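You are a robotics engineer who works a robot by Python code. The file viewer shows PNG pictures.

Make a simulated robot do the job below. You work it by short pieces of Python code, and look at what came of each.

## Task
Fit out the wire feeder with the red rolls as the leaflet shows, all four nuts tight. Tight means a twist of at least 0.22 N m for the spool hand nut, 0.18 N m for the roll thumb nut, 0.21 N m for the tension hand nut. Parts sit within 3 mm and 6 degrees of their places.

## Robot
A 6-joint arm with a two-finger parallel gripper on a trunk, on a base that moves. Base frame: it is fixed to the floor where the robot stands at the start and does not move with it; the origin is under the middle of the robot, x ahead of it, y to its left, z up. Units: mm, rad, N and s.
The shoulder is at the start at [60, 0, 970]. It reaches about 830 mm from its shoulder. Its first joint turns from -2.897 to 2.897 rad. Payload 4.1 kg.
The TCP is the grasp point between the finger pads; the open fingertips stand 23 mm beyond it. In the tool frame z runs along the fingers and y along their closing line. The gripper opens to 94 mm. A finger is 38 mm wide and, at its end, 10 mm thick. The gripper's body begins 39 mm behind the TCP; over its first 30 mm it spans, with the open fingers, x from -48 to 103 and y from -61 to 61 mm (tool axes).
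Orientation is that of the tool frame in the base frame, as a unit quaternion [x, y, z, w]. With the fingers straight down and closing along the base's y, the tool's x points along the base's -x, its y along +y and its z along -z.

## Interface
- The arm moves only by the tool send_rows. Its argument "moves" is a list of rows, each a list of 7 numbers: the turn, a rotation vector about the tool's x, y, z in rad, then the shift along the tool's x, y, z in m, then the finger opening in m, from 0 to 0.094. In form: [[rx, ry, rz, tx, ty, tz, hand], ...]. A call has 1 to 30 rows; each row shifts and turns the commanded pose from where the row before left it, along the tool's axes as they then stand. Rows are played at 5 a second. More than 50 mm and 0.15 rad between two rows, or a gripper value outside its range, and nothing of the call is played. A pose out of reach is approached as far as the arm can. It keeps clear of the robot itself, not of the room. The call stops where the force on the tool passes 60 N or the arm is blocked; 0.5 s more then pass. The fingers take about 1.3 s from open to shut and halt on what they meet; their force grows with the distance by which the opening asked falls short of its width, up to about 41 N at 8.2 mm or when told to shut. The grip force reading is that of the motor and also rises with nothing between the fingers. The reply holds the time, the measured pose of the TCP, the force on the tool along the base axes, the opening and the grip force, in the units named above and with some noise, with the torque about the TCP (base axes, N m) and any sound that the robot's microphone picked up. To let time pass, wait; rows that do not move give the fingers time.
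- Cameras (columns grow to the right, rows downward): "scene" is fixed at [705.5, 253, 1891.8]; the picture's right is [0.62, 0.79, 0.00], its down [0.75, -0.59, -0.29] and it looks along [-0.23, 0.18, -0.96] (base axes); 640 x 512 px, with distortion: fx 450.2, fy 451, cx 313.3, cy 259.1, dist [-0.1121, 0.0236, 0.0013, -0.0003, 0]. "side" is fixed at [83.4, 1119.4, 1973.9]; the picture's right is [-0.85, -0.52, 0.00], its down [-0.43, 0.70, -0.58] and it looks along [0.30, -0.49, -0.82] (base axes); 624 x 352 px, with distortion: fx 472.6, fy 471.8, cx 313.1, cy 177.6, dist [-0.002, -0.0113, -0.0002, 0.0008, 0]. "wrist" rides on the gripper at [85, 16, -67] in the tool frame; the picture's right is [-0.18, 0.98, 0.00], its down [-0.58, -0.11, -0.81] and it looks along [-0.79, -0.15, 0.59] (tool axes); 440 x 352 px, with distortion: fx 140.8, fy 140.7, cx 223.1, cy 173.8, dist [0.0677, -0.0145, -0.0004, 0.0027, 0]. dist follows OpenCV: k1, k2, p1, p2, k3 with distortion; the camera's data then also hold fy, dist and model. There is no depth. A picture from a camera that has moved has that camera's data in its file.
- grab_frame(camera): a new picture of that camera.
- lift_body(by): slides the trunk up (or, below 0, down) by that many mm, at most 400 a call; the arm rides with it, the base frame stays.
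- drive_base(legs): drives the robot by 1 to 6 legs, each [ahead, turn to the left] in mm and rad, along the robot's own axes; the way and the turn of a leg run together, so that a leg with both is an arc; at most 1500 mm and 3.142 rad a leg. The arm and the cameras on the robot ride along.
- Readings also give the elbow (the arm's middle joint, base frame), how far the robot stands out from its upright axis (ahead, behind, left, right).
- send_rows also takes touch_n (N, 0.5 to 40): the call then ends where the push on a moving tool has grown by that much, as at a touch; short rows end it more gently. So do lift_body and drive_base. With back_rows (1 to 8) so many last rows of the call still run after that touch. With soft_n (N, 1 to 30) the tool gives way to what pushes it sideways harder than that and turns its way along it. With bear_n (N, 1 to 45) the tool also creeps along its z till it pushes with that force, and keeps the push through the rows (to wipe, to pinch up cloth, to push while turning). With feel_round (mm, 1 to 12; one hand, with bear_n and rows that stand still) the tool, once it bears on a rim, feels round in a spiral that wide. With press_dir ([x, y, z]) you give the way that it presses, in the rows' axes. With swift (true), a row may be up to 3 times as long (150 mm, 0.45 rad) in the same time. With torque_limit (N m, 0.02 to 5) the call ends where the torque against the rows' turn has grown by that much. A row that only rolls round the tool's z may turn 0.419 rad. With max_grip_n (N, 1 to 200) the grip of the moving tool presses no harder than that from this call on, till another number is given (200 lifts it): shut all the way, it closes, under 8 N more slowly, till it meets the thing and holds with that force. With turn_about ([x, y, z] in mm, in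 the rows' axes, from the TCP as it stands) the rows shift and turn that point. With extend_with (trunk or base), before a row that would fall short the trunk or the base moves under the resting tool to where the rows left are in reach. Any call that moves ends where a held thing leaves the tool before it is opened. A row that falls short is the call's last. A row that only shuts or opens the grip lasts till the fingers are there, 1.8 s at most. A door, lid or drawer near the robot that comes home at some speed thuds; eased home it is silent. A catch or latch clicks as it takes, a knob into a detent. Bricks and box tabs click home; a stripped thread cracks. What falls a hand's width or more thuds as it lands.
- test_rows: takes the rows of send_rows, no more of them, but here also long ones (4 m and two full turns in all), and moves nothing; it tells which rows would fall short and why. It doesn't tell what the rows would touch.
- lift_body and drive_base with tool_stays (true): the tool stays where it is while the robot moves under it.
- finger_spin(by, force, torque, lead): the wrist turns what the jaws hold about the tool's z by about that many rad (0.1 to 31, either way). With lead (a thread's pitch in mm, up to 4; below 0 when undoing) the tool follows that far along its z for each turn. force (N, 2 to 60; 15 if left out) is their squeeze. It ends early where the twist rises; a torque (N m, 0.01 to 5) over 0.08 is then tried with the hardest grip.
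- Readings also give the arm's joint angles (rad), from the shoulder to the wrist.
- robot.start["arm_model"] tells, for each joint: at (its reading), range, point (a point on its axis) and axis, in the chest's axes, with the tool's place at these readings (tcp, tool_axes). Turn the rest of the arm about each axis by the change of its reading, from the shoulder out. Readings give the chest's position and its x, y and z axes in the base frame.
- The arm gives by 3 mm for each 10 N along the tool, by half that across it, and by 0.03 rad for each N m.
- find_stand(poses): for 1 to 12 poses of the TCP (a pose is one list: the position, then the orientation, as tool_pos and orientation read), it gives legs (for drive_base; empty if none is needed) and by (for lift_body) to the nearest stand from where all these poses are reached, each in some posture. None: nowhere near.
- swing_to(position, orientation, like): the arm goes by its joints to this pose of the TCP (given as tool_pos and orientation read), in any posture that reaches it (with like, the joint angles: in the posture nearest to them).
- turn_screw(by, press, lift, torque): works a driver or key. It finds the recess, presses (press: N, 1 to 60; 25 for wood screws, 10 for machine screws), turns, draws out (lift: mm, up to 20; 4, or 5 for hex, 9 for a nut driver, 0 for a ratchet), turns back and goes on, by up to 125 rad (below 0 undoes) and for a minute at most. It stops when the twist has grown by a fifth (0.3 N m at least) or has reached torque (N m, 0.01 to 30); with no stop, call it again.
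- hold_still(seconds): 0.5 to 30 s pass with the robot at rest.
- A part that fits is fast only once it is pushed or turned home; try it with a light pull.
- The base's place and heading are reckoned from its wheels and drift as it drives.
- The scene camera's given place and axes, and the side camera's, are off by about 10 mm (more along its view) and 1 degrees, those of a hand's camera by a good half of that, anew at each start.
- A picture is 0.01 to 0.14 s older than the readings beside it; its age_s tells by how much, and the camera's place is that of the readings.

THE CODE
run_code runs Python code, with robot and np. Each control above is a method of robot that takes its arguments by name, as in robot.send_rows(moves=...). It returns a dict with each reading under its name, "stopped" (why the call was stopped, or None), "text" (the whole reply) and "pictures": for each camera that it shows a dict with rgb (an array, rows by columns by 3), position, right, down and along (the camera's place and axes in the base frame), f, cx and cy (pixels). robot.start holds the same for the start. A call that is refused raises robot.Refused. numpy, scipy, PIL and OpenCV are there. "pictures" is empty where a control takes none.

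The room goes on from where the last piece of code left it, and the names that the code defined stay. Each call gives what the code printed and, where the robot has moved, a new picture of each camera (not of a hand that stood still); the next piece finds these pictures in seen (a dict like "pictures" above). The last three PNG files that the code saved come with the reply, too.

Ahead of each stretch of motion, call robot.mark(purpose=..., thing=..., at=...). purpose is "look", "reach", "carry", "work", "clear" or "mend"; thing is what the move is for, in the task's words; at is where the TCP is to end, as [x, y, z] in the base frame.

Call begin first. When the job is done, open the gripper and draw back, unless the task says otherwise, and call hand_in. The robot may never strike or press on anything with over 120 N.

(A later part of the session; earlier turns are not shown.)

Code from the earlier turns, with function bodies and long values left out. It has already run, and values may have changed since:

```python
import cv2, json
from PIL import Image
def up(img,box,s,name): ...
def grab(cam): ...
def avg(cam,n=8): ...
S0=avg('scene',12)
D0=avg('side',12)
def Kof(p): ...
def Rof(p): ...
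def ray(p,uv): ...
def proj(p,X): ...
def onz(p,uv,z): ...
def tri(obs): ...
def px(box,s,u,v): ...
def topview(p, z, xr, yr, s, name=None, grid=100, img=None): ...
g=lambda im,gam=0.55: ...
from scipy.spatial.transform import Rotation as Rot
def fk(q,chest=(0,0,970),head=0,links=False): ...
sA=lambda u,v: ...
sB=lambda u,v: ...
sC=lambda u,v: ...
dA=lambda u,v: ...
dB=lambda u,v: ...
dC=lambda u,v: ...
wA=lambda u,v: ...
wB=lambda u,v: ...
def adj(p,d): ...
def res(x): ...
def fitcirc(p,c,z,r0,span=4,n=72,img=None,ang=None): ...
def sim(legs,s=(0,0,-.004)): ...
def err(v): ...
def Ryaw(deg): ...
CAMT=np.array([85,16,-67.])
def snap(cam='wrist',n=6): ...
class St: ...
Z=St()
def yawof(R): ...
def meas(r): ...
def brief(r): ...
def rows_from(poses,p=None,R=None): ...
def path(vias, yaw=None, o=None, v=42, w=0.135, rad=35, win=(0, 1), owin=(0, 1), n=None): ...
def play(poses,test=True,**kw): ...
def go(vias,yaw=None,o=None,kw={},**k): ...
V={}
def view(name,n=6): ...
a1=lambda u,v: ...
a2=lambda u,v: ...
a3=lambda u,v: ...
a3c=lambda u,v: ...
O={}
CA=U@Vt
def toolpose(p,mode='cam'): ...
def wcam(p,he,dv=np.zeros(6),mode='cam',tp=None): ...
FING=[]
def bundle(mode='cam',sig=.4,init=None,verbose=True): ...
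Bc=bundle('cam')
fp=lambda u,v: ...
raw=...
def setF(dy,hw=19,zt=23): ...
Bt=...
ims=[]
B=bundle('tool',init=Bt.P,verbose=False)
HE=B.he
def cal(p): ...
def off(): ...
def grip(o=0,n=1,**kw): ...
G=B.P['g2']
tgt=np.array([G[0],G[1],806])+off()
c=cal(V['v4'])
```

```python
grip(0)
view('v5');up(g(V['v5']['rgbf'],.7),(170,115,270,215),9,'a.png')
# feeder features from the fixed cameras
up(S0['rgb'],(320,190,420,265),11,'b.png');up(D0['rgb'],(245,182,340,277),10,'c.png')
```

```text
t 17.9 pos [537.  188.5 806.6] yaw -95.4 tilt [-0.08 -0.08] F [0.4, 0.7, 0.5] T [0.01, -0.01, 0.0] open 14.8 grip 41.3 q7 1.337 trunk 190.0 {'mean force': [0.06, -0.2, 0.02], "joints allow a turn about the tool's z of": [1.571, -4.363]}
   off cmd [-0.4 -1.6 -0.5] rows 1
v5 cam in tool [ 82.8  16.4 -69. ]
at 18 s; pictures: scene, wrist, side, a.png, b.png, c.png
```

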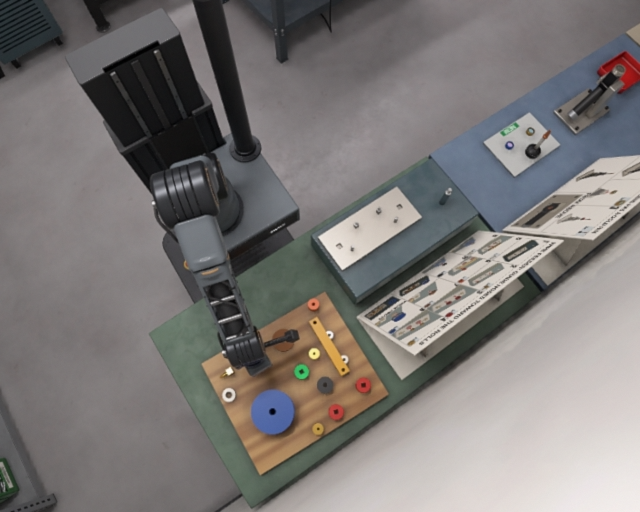

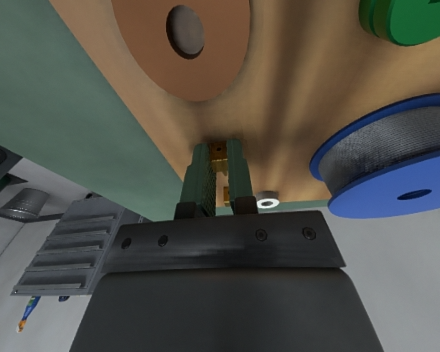

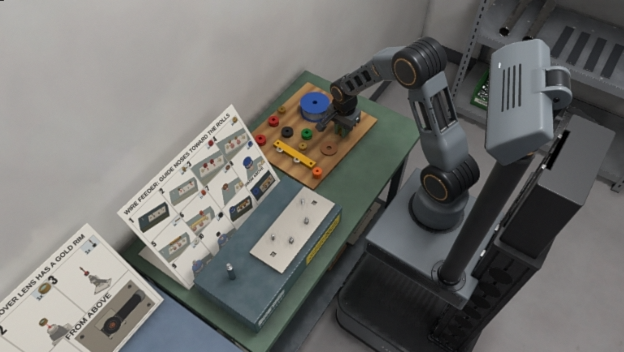

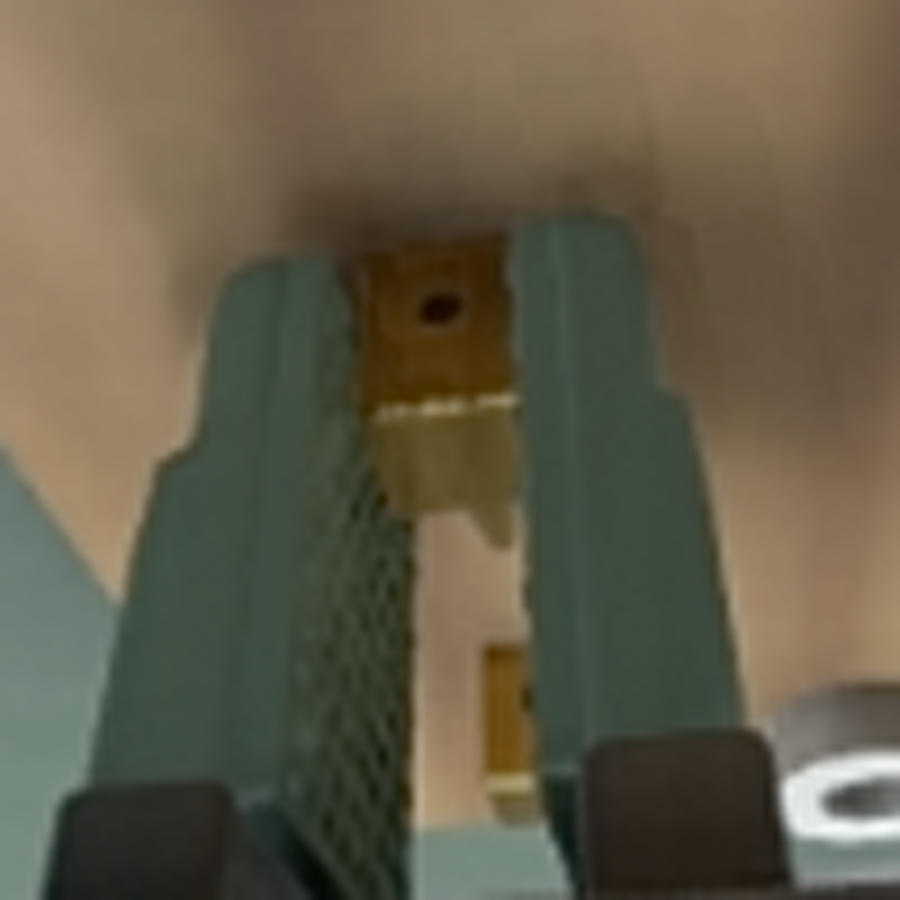

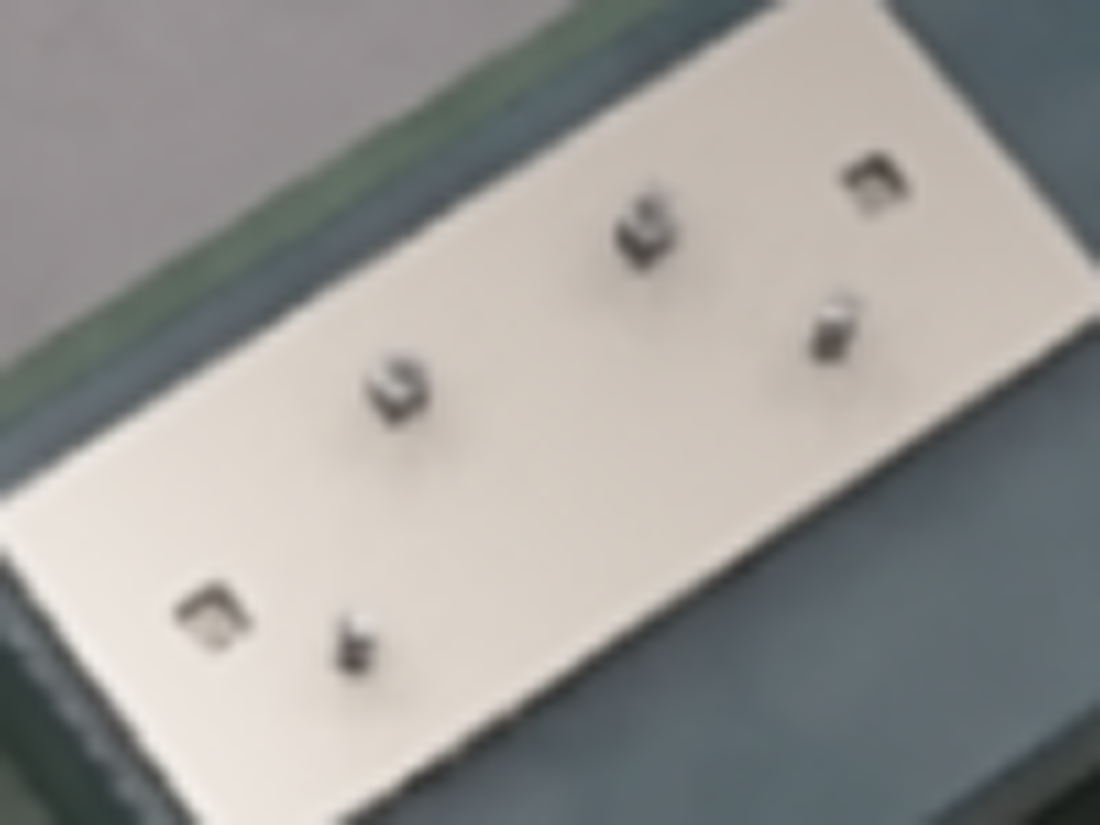

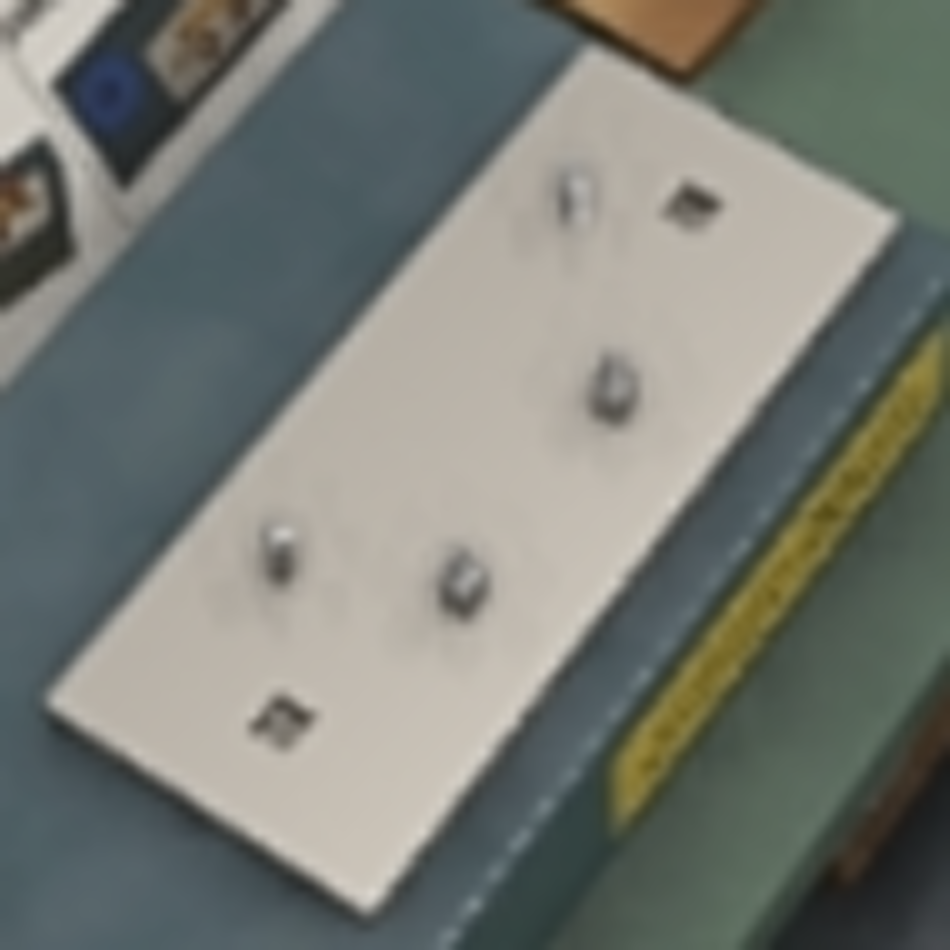

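```python
def toolpose(p,mode='tool'):
    U,_,Vt=np.linalg.svd(Rof(p).T@CA);Rc=U@Vt
    R=Rot.from_matrix(np.array([Rc,p['tR']])).mean().as_matrix()
    return (p['position']-R@CAMT if mode=='cam' else p['tp']),R
SL=B.P['sockL'];print(SL,B.P['sockR'])
robot.mark(purpose='carry',thing='first wire guide',at=[float(SL[0]),float(SL[1]),880])
go([Z.p+[0,0,70],[500,400,950],[SL[0],SL[1]-60,950],[SL[0],SL[1],935]],yaw=-93,rad=45)
view('v6');up(g(V['v6']['rgbf'],.9),(120,0,340,220),5,'a.png')
```

```text
[462.16274753 698.17506304 853.56447589] [452.49944202 509.03149155 853.59216355]
t 21.8 pos [465.3 696.8 936.1] yaw -92.9 tilt [0.   0.16] F [0.0, -1.1, -0.8] T [0.02, 0.01, 0.01] open 14.8 grip 41.0 q7 2.508 trunk 190.0 {"joints allow a turn about the tool's z of": [0.349, -5.411]}
   off cmd [ 3.1 -1.4  1.1] rows 17
v6 cam in tool [ 84.2  14.6 -67.4]
at 22 s; pictures: scene, wrist, side, a.png
```

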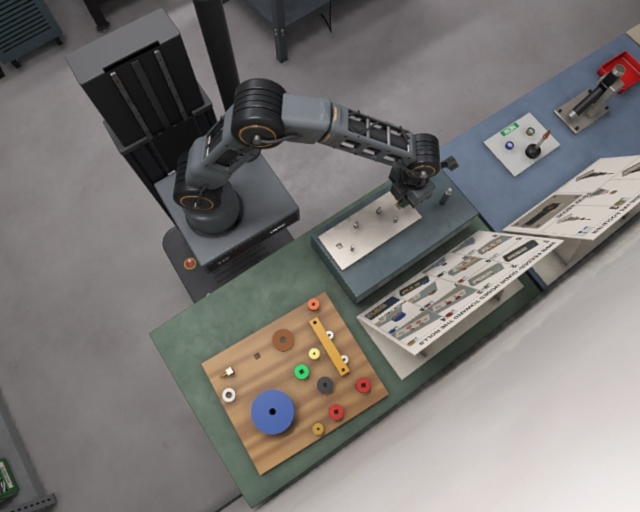

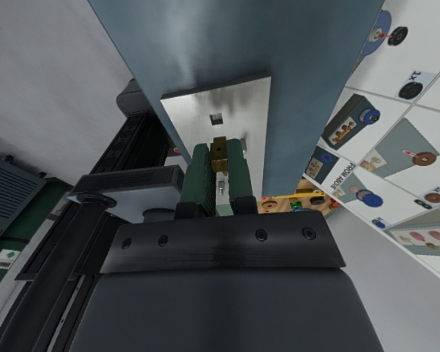

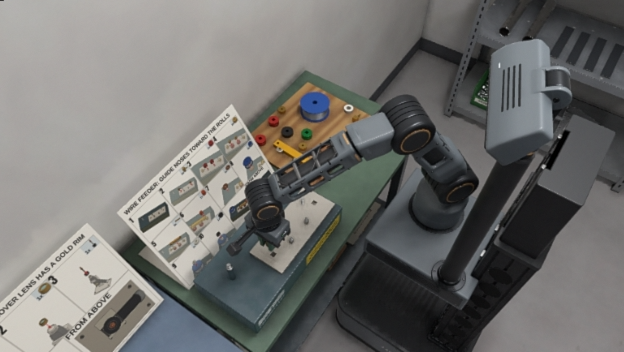

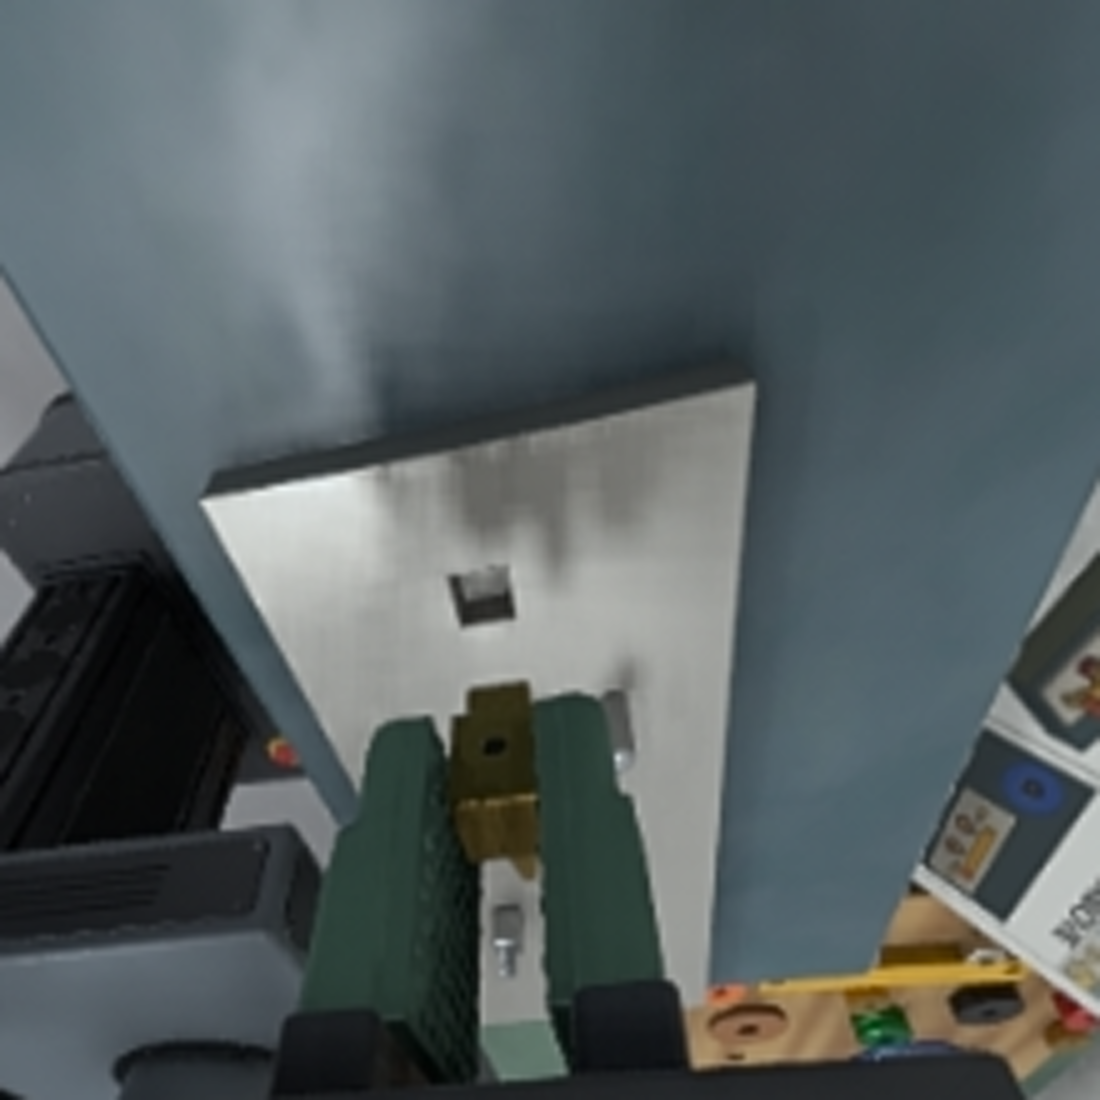

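```python
up(g(V['v6']['rgbf'],.75),(195,105,245,180),14,'a.png')
up(g(V['v6']['rgbf'],.9),(150,65,285,125),10,'b.png')
im=np.ascontiguousarray(np.rot90(V['v6']['rgb'][0:260,290:440],2));Image.fromarray(cv2.resize(im,None,fx=4,fy=4,interpolation=cv2.INTER_CUBIC)).save('c.png')
```

```text
at 22 s; pictures: a.png, b.png, c.png
```

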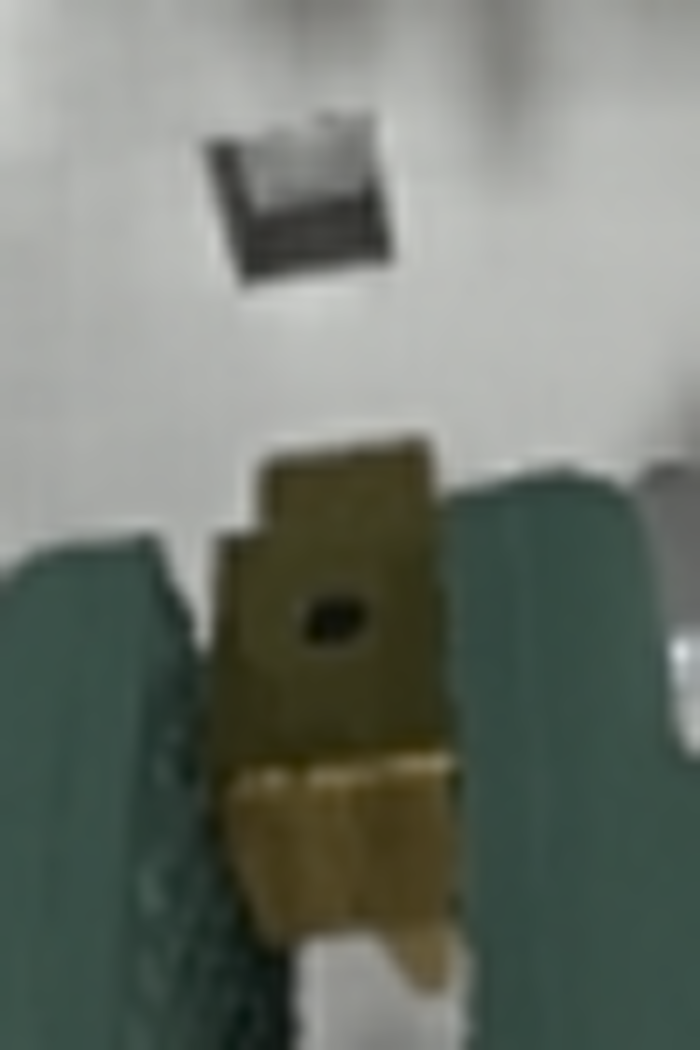

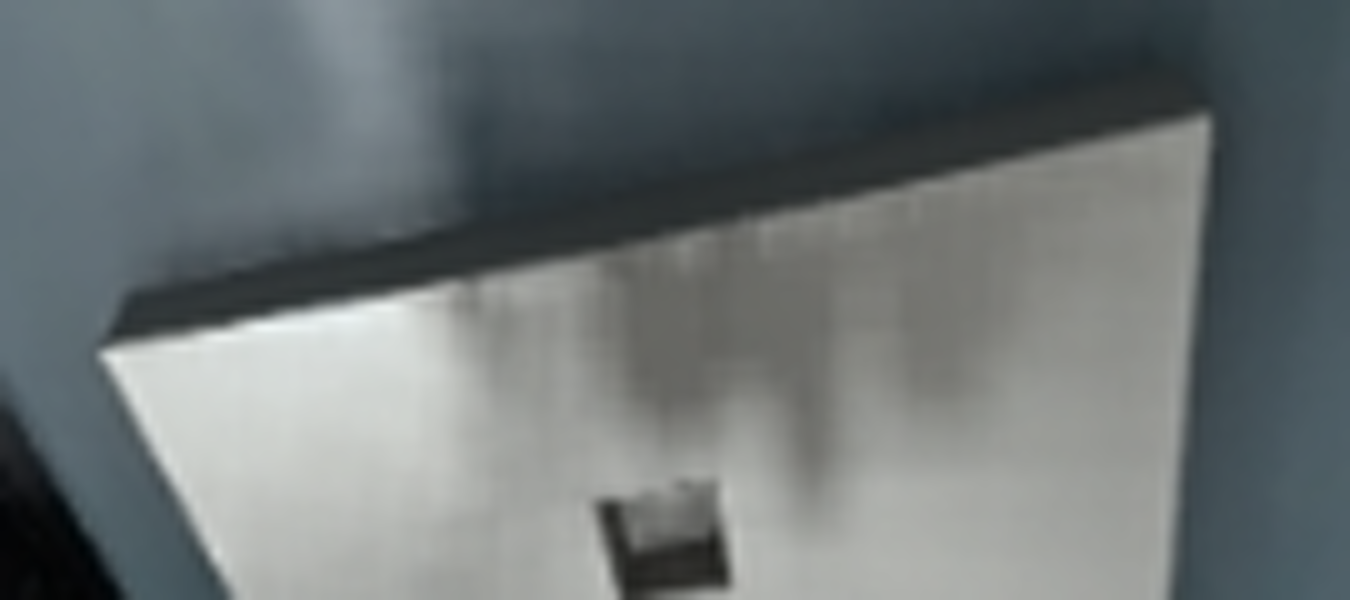

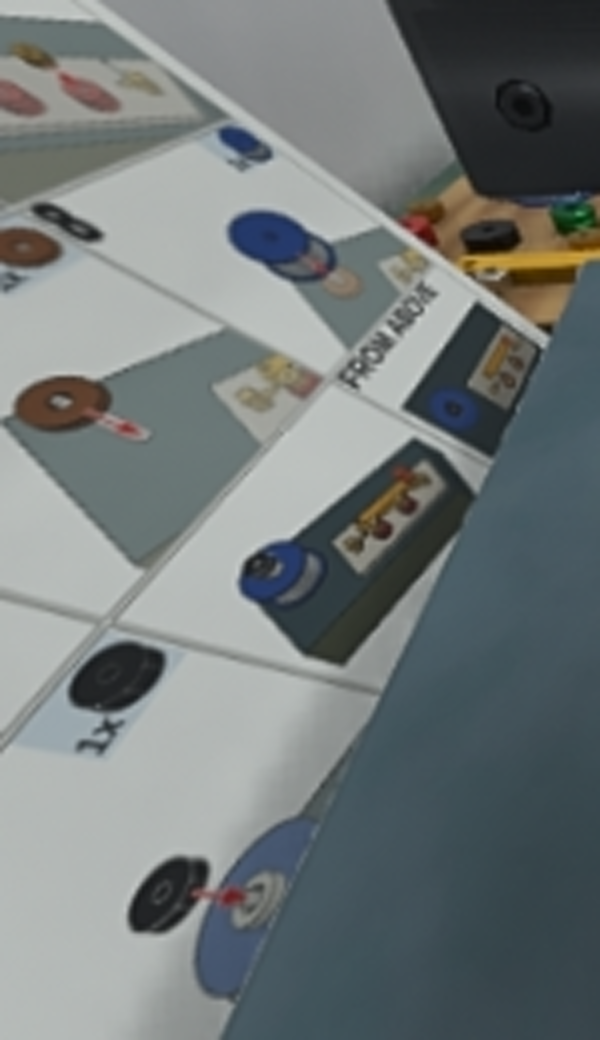

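```python
a6=lambda u,v:px((195,105),14,u,v);b6=lambda u,v:px((150,65),10,u,v);sD=lambda u,v:px((320,190),11,u,v);dD=lambda u,v:px((245,182),10,u,v)
sc=[a6(204,144),a6(374,111),a6(396,262),a6(241,287)]
def ctr(c,uvs,z): return proj(c,onz(c,uvs,z).mean(0))[0]
c=cal(V['v6']);O['sockL']['v6']=ctr(c,sc,853.5);O['plate2']['v6']=b6(97,349);O['plate3']['v6']=b6(1214,113)
O['sockL']['S']=sD(875,184);O['sockR']['S']=sD(212,616);O['sockL']['D']=dD(284,722);O['sockR']['D']=dD(693,206)
O['plate1']['D']=dD(905,215);O['plate2']['D']=dD(370,916);O['plate3']['D']=dD(44,702);O['plate4']['D']=dD(593,44)
O['disc']['v6']=px((120,0),5,749,1028);O['black']['v6']=px((120,0),5,988,1014)
b4=lambda u,v:px((160,95),7,u,v)
O['spool']['v4']=None;del O['spool']['v4']
for n,rr,v in(('disc',8,'v4'),('spool',8,'v4')):
    c4=cal(V[v]);cc,r_,e=fitcirc(c4,B.P[n],B.P[n][2],rr,span=2.5);print(n,cc,r_,e);O[n][v]=proj(c4,[*cc,B.P[n][2]])[0]
O['g2']['v4']=ctr(c4,[b4(338,470),b4(473,456),b4(493,535),b4(367,550)],795)
B=bundle('tool',init=B.P);HE=B.he
for n in('sockL','sockR','plate1','plate2','plate3','plate4','spT','g1','g2','bd1'):print(n,B.P[n].round(1),B.sd[n].round(1))
c=cal(V['v6']);zp=B.P['sockL'][2];print(onz(c,sc,zp).round(1))
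def tray(c,uv):
    return c['T_R'].T@(c['position']-c['T_p']),ray(c,uv)@c['T_R']
def intool(c,uv,ax,val):
    o,d=tray(c,uv);return o+d*((val-o[ax])/d[:,ax])[:,None]
for zt in(11,12,13):
    print(zt,intool(c,[a6(225,783),a6(455,758),a6(275,945)],2,zt).round(1).tolist())
for xb in(5,6,7):
    print('x',xb,'block bottom',intool(c,[a6(217,535)],0,xb).round(1),'bore',intool(c,[a6(335,621)],0,xb).round(1),'peg',intool(c,[a6(260,460),a6(430,436)],0,xb-2).round(1).tolist())
```

```text
disc [544.08330783 265.14458214] 8.103046193597601 0.013423135349480475
spool [668.89798064 145.40446572] 8.130039461908863 0.2314712428679675
tool cost 45.6 he [ 4.5472  1.5188  5.1074 -0.0103 -0.0005 -0.0063] sd [0.4194 0.313  0.4248 0.0018 0.0018 0.0018]
   v0 [-2.7866 -4.1462 -0.1577 -0.0004  0.0012 -0.0065]
   v1 [ 0.0116 -0.1088 -0.0116 -0.0003 -0.0001  0.0003]
   v2 [-0.0377  0.3172  0.1604  0.0002 -0.0001  0.0003]
   v3 [ 0.3654 -0.3745  0.0489 -0.0001 -0.0006 -0.0011]
   v4 [-0.4396  0.1671 -0.167   0.0001  0.0005  0.0007]
   v6 [ 0.0472 -0.015  -0.0066 -0.0005 -0.0001 -0.0001]
   S med 0.13 []
   D med 0.15 [('leafTR', np.float64(0.8)), ('leafBR', np.float64(1.8)), ('benchFR', np.float64(1.2)), ('benchBR', np.float64(1.4))]
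   v0 med 0.25 [('benchBR', np.float64(0.9))]
   v1 med 0.11 [('leafBR', np.float64(0.8))]
   v2 med 0.17 []
   v3 med 0.20 [('benchFR', np.float64(0.7))]
   v4 med 0.05 []
   v6 med 0.11 []
sockL [460.6 698.5 856.1] [0.6 0.7 0.9]
sockR [451.4 509.2 856.2] [0.7 0.8 0.9]
plate1 [400.8 481.8 856.2] [0.8 0.9 0.9]
plate2 [412.3 731.  856.2] [0.7 0.6 0.9]
plate3 [517.  726.1 856.2] [0.5 0.6 1. ]
plate4 [504.5 477.3 856.2] [0.7 0.8 0.9]
spT [516.1 799.7 918.3] [0.9 0.9 1.6]
g1 [528.2 116.7 795.1] [0.5 0.7 0.7]
g2 [536.3 190.8 795.1] [0.4 0.6 0.7]
bd1 [467.7  67.8 772.8] [0.6 0.8 0.9]
[[454.4 705.2 856.1]
 [467.8 704.8 856.1]
 [466.5 692.  856.1]
 [453.6 692.7 856.1]]
11 [[10.8, -5.8, 11.0], [10.4, 7.0, 11.0], [-4.1, -6.5, 11.0]]
12 [[9.8, -6.1, 12.0], [9.4, 6.8, 12.0], [-5.4, -6.8, 12.0]]
13 [[8.7, -6.4, 13.0], [8.3, 6.7, 13.0], [-6.7, -7.2, 13.0]]
x 5 block bottom [[ 5.  -9.  38.4]] bore [[ 5.  -1.  28.8]] peg [[3.0, -6.9, 47.8], [3.0, 5.0, 47.6]]
x 6 block bottom [[ 6.  -8.7 37.2]] bore [[ 6.  -0.8 27.7]] peg [[4.0, -6.6, 46.6], [4.0, 5.2, 46.3]]
x 7 block bottom [[ 7.  -8.4 36. ]] bore [[ 7.  -0.6 26.7]] peg [[5.0, -6.3, 45.3], [5.0, 5.3, 45.1]]
at 22 s; pictures: none, as the robot has not moved
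```

```python
SL=B.P['sockL'];FY=-2.75
T1=SL+[0,0,41.5]-Ryaw(-90+FY)@[2.3,.1,0]
go([T1+[0,0,6]+off()*.6],yaw=-90+FY,v=14)
view('v7');up(g(V['v7']['rgbf'],.75),(190,115,250,180),14,'a.png');print(T1)
def overlay(c,box,s,polys,name,gam=.75):
    x0,y0,x1,y1=box;im=cv2.resize(g(c['rgbf'],gam)[y0:y1,x0:x1],None,fx=s,fy=s,interpolation=cv2.INTER_CUBIC)
    for P_,col in polys:
        u=(proj(c,P_)-[x0,y0]+.5)*s-.5;cv2.polylines(im,[np.round(u*8).astype(np.int32)],True,col,1,cv2.LINE_AA,3)
    if name: Image.fromarray(im).save(name)
    return im
def sq(cn,h,yaw,z=None):
    R=Rot.from_euler('z',yaw,degrees=True).as_matrix();cn=np.array(cn,float).copy()
    if z is not None: cn[2]=z
    return np.array([cn+R@[a*h,b*h,0] for a,b in((1,1),(1,-1),(-1,-1),(-1,1))])
def circ(cn,r,z=None):
    t=np.linspace(0,2*np.pi,60);return np.c_[cn[0]+r*np.cos(t),cn[1]+r*np.sin(t),np.full(60,cn[2] if z is None else z)]
def tw(c,P_): return np.array(P_,float)@c['T_R'].T+c['T_p']
c=cal(V['v7'])
overlay(c,(190,115,250,180),14,[(sq(SL,6.5,FY),(255,0,0)),(tw(c,sq([2.3,.1,41.5],6,0)),(0,255,255)),(tw(c,sq([2.3,.1,11.5],8,0)),(0,255,0)),(tw(c,sq([2.3,.1,32],8,0)),(0,255,0))],'b.png')
```

```text
t 23.0 pos [457.9 696.  903.1] yaw -92.9 tilt [0. 0.] F [1.8, -0.2, -0.5] T [0.02, 0.01, -0.01] open 14.8 grip 41.2 q7 2.517 trunk 190.0 {"joints allow a turn about the tool's z of": [0.349, -5.411]}
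   off cmd [-0.6 -1.   0.1] rows 4
v7 cam in tool [ 83.2  15.1 -68.1]
[460.38569706 696.21486826 897.62632661]
at 23 s; pictures: scene, wrist, side, a.png, b.png
```

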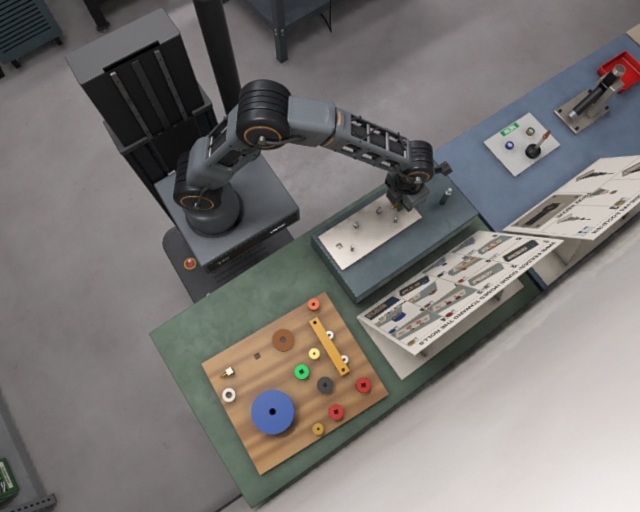

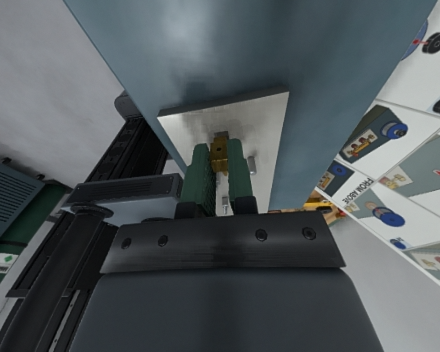

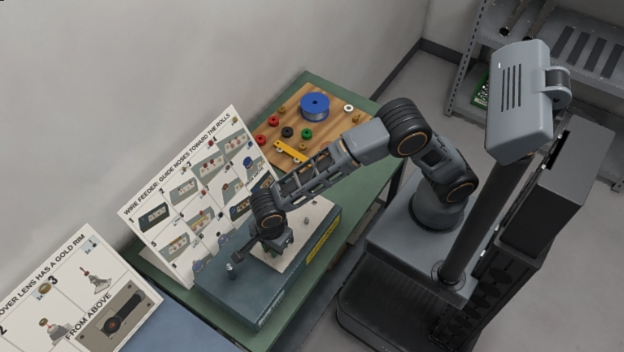

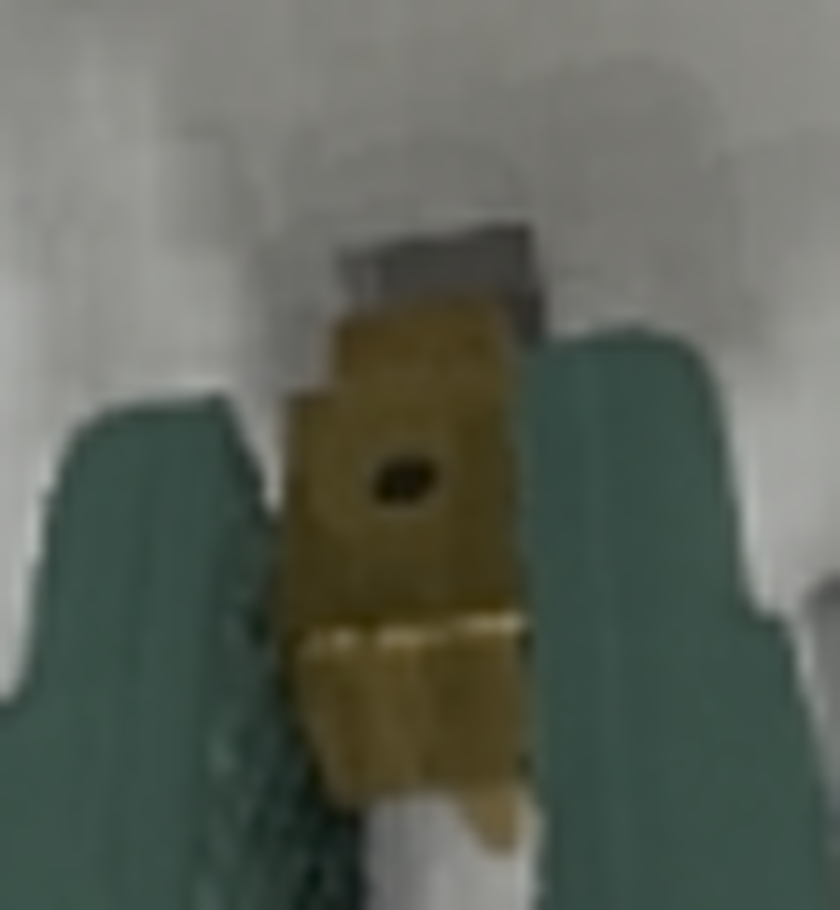

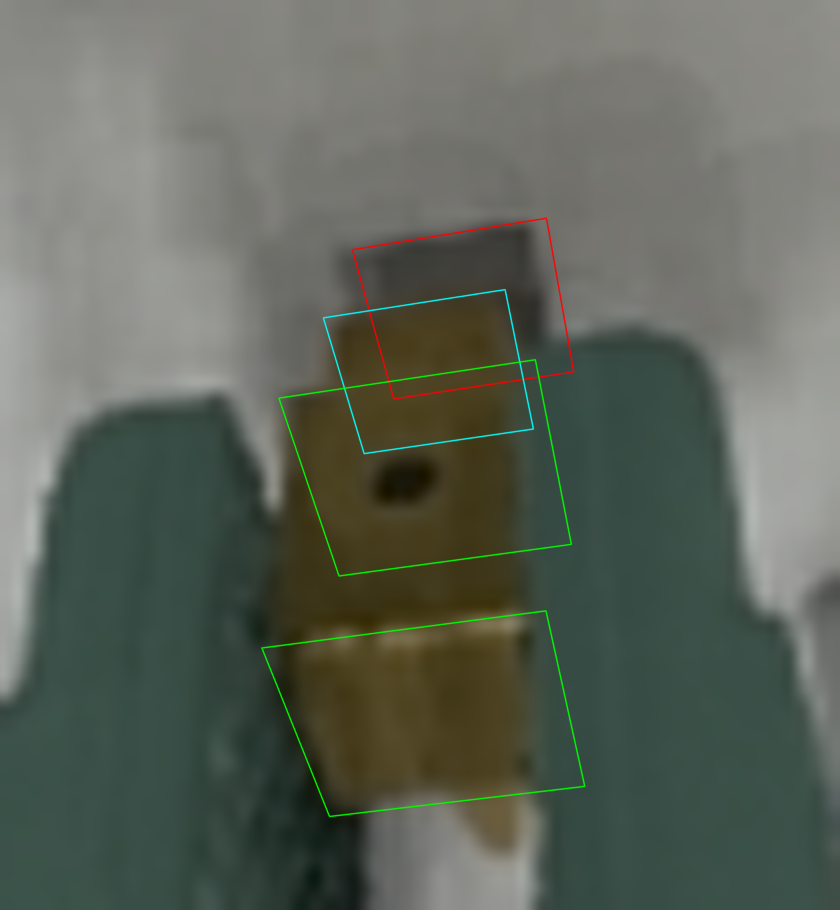

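```python
def down(dxy,dz,touch=8,step=3,first=2.5,yaw=None,**kw):
    R=Z.R if yaw is None else Ryaw(yaw)
    p1=Z.p+[dxy[0],dxy[1],-first];n=int(np.ceil((dz-first)/step))
    return play([(p1,R,Z.o)]+[(p1-[0,0,(dz-first)*(i+1)/n],R,Z.o) for i in range(n)],touch_n=touch,**kw)
r=down((1.4,.1),19,touch=8);print(r['text'])
view('v8');up(g(V['v8']['rgbf'],.75),(190,115,250,180),12,'a.png')
```

```text
t 24.4 pos [459.5 697.  898.2] yaw -92.9 tilt [0.   0.16] F [0.8, 1.0, 0.6] T [0.02, -0.01, 0.03] open 14.8 grip 41.2 q7 2.513 trunk 190.0 {'stopped': "stopped in row 5: the force on the tool changed by as much as was asked; the commanded pose now lies on the row's line, as far along as the tool got", "joints allow a turn about the tool's z of": [0.349, -5.411], 'stopped in row 5': "the force on the tool changed by as much as was asked; the commanded pose now lies on the row's line, as far along as the tool got"}
   off cmd [0. 0. 0.] rows 7
time: 24.4
tool_pos: [459.5, 697.0, 898.2]
orientation: [0.725, 0.689, 0.001, -0.001]
wrist_force: [0.8, 1.0, 0.6]
ft_torque: [0.02, -0.01, 0.03]
opening: 14.8
grip_force: 41.2
joint angles: [-0.965, 0.497, 0.0, 1.644, 0.003, 0.997, 2.513]
elbow: [268.5, 458.3, 1226.6]
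joints allow a turn about the tool's z of: [0.349, -5.411]
trunk travel left (down, up): [-400.0, 190.0]
robot x, y, heading: [99.7, 324.9, -0.067]
stands out: [389.0, 262.0, 515.0, 268.0]
chest position: [95.9, 323.6, 968.3]
chest axes: [[0.9975, -0.0704, 0.0], [0.0704, 0.9975, -0.0002], [0.0, 0.0002, 1.0]]
stopped in row 5: the force on the tool changed by as much as was asked; the commanded pose now lies on the row's line, as far along as the tool got
v8 cam in tool [ 83.7  15.  -67.9]
at 24 s; pictures: scene, wrist, side, a.png
```

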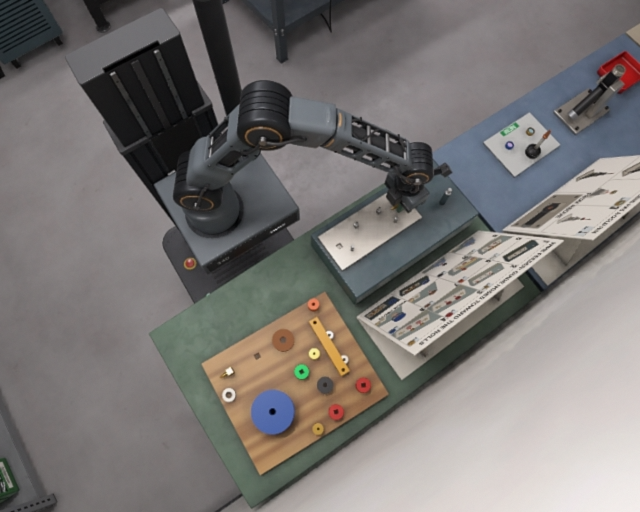

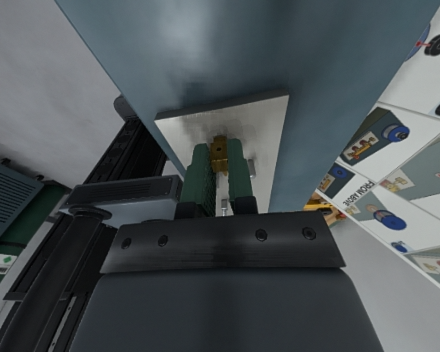

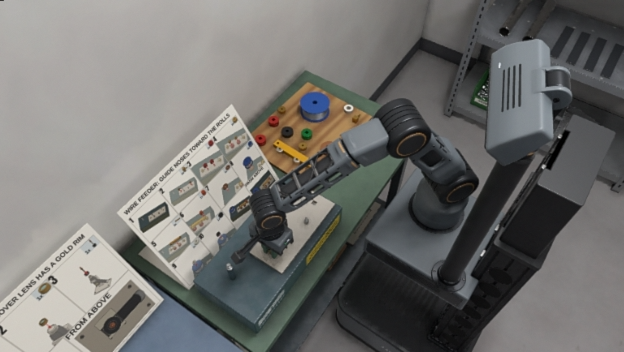

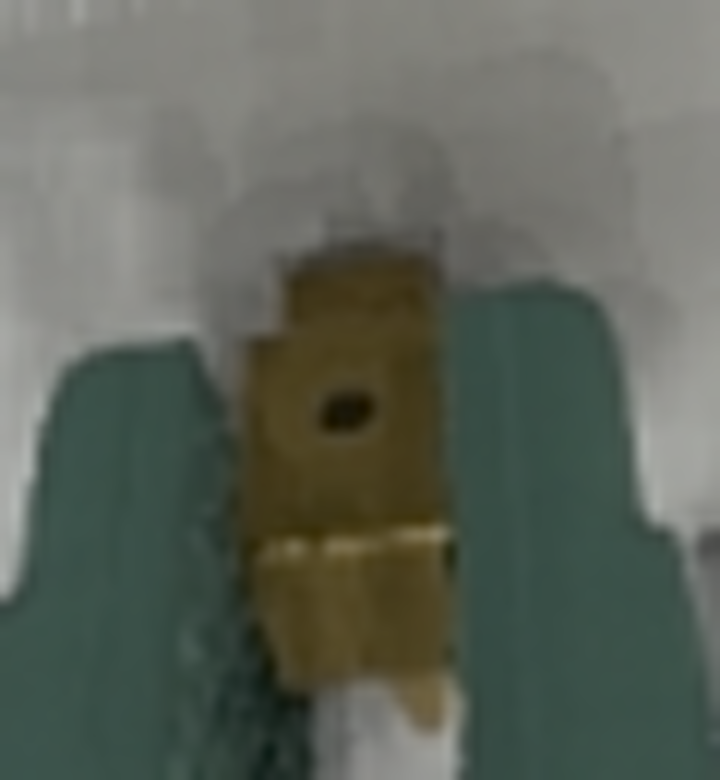

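```python
def feel(n=15,mm=3,rows=3,**kw):
    r=play([(Z.p,Z.R,Z.o)]*rows,test=False,bear_n=n,feel_round=mm,**kw);return r
robot.mark(purpose='work',thing='first wire guide',at=[460,697,888])
r=feel(18,3)
view('v9');up(g(V['v9']['rgbf'],.75),(190,115,250,180),12,'a.png')
```

```text
t 32.3 pos [459.6 699.1 890.4] yaw -92.6 tilt [ 0.14 -0.98] F [-0.4, -2.6, 0.1] T [-0.12, 0.0, -0.03] open 14.8 grip 40.6 q7 2.527 trunk 190.0 {'stopped': 'stopped in row 3: it sank and bears again, or is held from two sides; the commanded pose is now the measured one', 'mean force': [1.37, 0.37, 6.55], "joints allow a turn about the tool's z of": [0.349, -5.411], 'the tool went since the first touch': [0.0, 1.4, 0.2], 'stopped in row 3': 'it sank and bears again, or is held from two sides; the commanded pose is now the measured one'}
   off cmd [0. 0. 0.] rows 3
v9 cam in tool [ 83.5  15.2 -67.2]
at 32 s; pictures: scene, wrist, side, a.png
```

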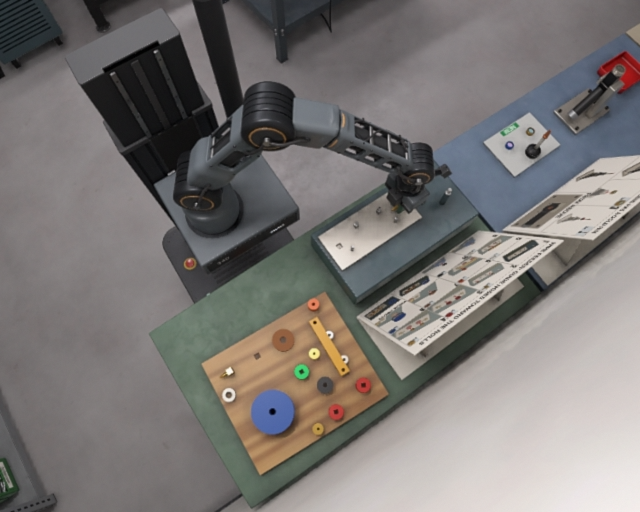

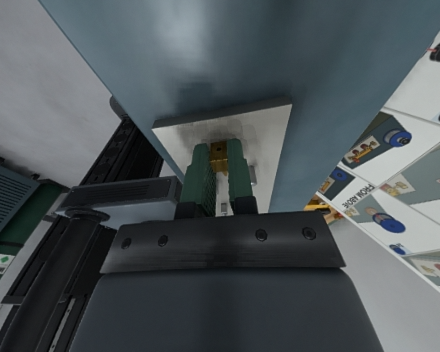

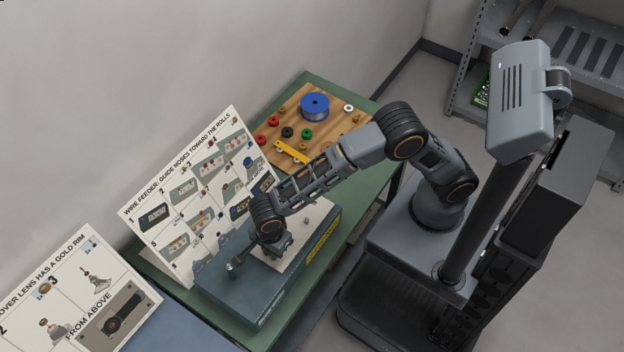

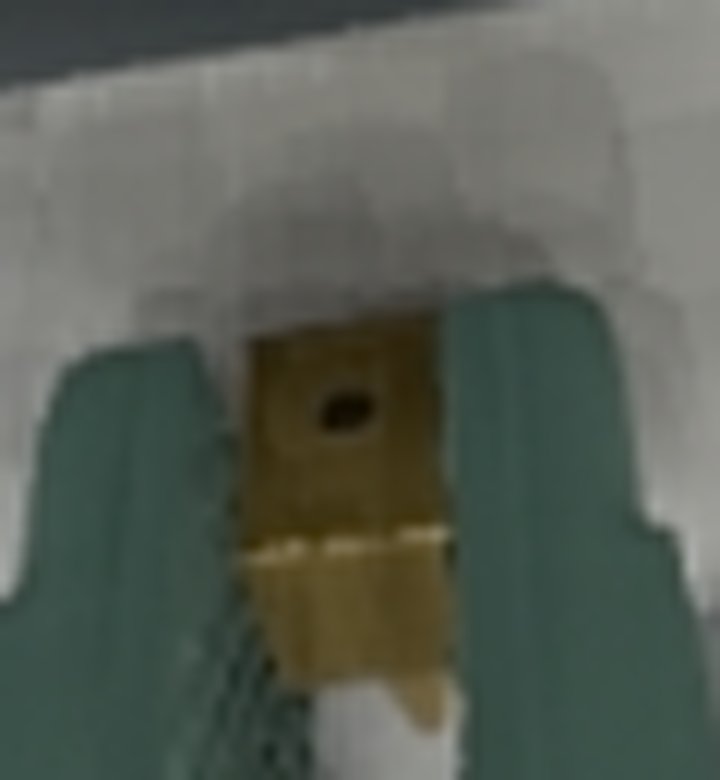

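```python
def pull(mm=1.5,R=None,dxy=(0,0)):
    p=Z.p+[dxy[0],dxy[1],mm];R=Z.R if R is None else R
    return play([(p,R,Z.o)]*4,test=False)
r=pull(1.8,dxy=(0,-.5))
view('v10');up(g(V['v10']['rgbf'],.75),(190,115,250,180),12,'a.png')
```

```text
t 33.1 pos [459.4 698.7 891.1] yaw -92.4 tilt [ 0.39 -0.9 ] F [0.0, 0.3, -0.6] T [-0.04, 0.0, -0.03] open 14.8 grip 41.5 q7 2.527 trunk 190.0 {'mean force': [0.03, -0.28, -0.84], "joints allow a turn about the tool's z of": [0.349, -5.411]}
   off cmd [-0.2  0.1 -1.1] rows 4
v10 cam in tool [ 83.7  15.8 -67.3]
at 33 s; pictures: scene, wrist, side, a.png
```

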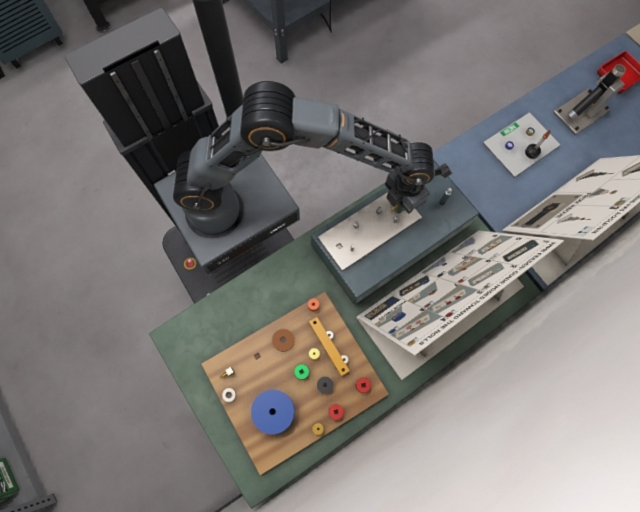

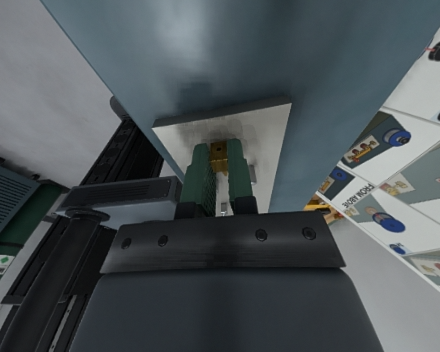

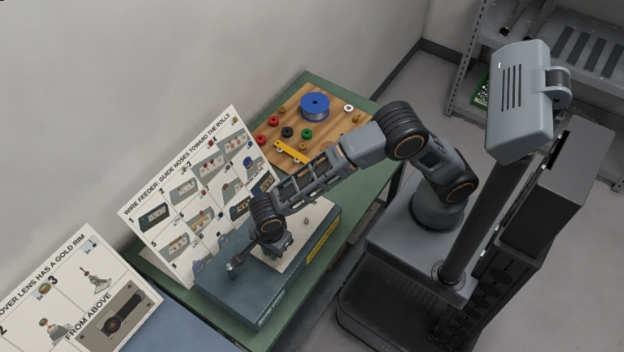

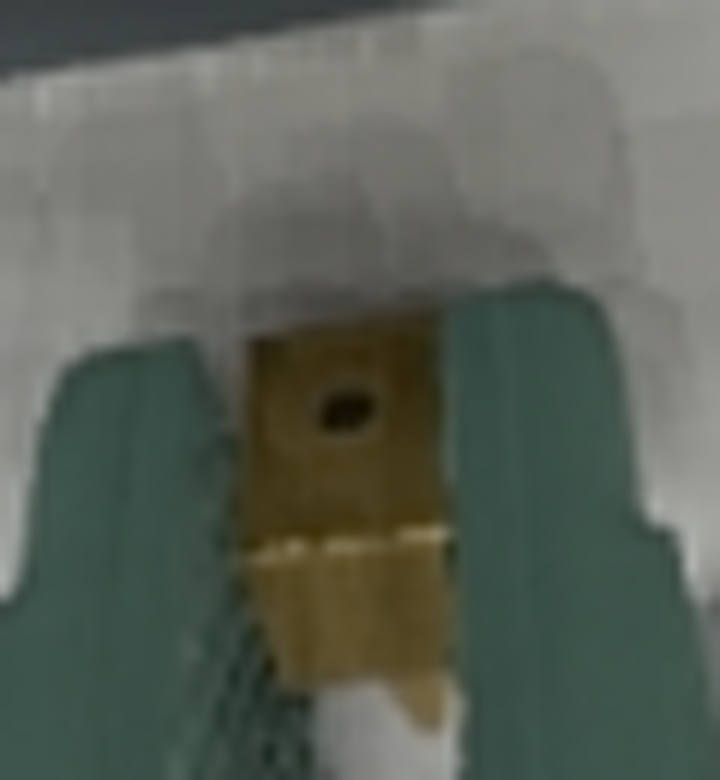

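```python
Rv=Ryaw(-90+FY)
p=Z.p+[.2,-.6,-1.5]
r=play([(p,Rv,0)]*6,test=False,bear_n=30)
view('v11');up(g(V['v11']['rgbf'],.75),(190,115,250,180),12,'a.png');print(r['text'])
```

```text
t 34.5 pos [460.  698.  890.1] yaw -92.6 tilt [0.58 0.39] F [-2.6, -3.7, 30.3] T [-0.08, 0.16, -0.01] open 14.8 grip 41.1 q7 2.517 trunk 190.0 {'mean force': [-2.05, -2.91, 26.5], "joints allow a turn about the tool's z of": [0.349, -5.411]}
   off cmd [0. 0. 0.] rows 6
v11 cam in tool [ 83.3  14.8 -66.6]
time: 34.5
tool_pos: [460.0, 698.0, 890.1]
orientation: [0.723, 0.691, 0.006, 0.001]
wrist_force: [-2.6, -3.7, 30.3]
mean force: [-2.05, -2.91, 26.5]
ft_torque: [-0.08, 0.16, -0.01]
opening: 14.8
grip_force: 41.1
joint angles: [-0.969, 0.518, 0.0, 1.644, -0.005, 0.972, 2.517]
elbow: [273.6, 462.0, 1223.9]
joints allow a turn about the tool's z of: [0.349, -5.411]
trunk travel left (down, up): [-400.0, 190.0]
robot x, y, heading: [99.7, 324.9, -0.067]
stands out: [388.0, 262.0, 516.0, 268.0]
chest position: [94.9, 321.7, 970.2]
chest axes: [[0.9975, -0.0706, 0.0013], [0.0706, 0.9975, 0.0015], [-0.0014, -0.0014, 1.0]]
at 35 s; pictures: scene, wrist, side, a.png
```

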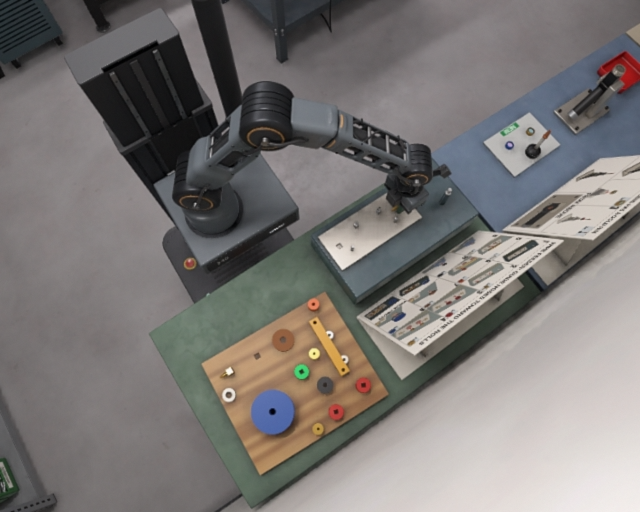

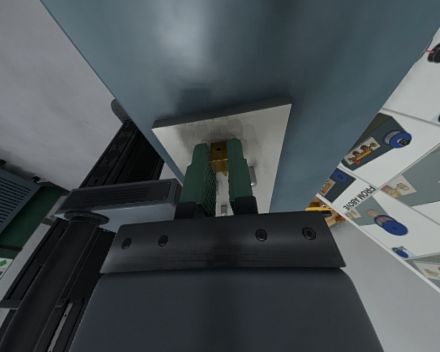

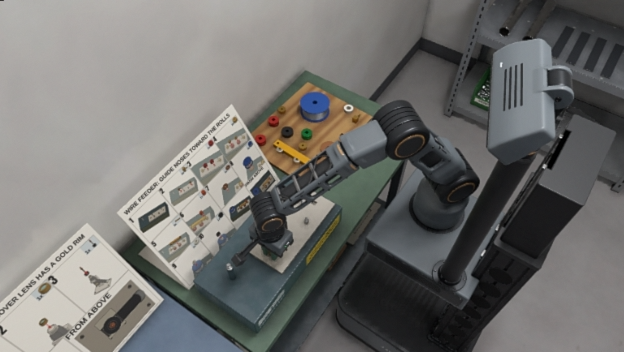

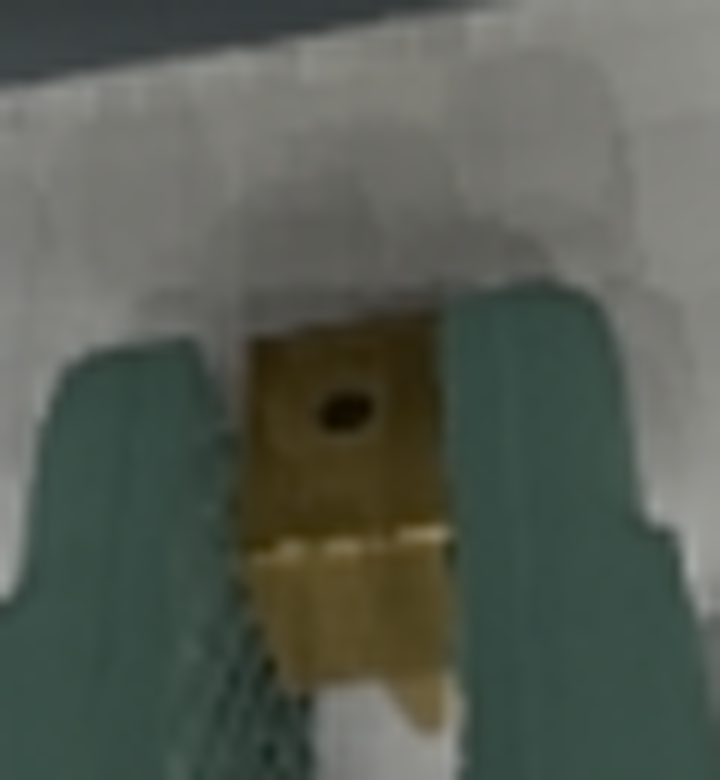

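```python
Z.p=p-[0,0,8.5];Z.R=Rv
q=Z.p.copy()
r=play([(q+[0,0,h],Rv,0) for h in(4,8,11,11.5,11.5,11.5,11.5)],test=False)
view('v12');up(g(V['v12']['rgbf'],.75),(190,115,250,180),12,'a.png')
```

```text
t 36.0 pos [460.2 698.1 890.2] yaw -92.6 tilt [0.33 0.15] F [1.1, -2.9, 4.3] T [-0.1, -0.1, -0.01] open 14.8 grip 41.1 q7 2.515 trunk 190.0 {'mean force': [1.17, -1.93, 3.77], "joints allow a turn about the tool's z of": [0.349, -5.411]}
   off cmd [ 0.4  0.1 -3.5] rows 7
v12 cam in tool [ 83.   15.  -67.3]
at 36 s; pictures: scene, wrist, side, a.png
```

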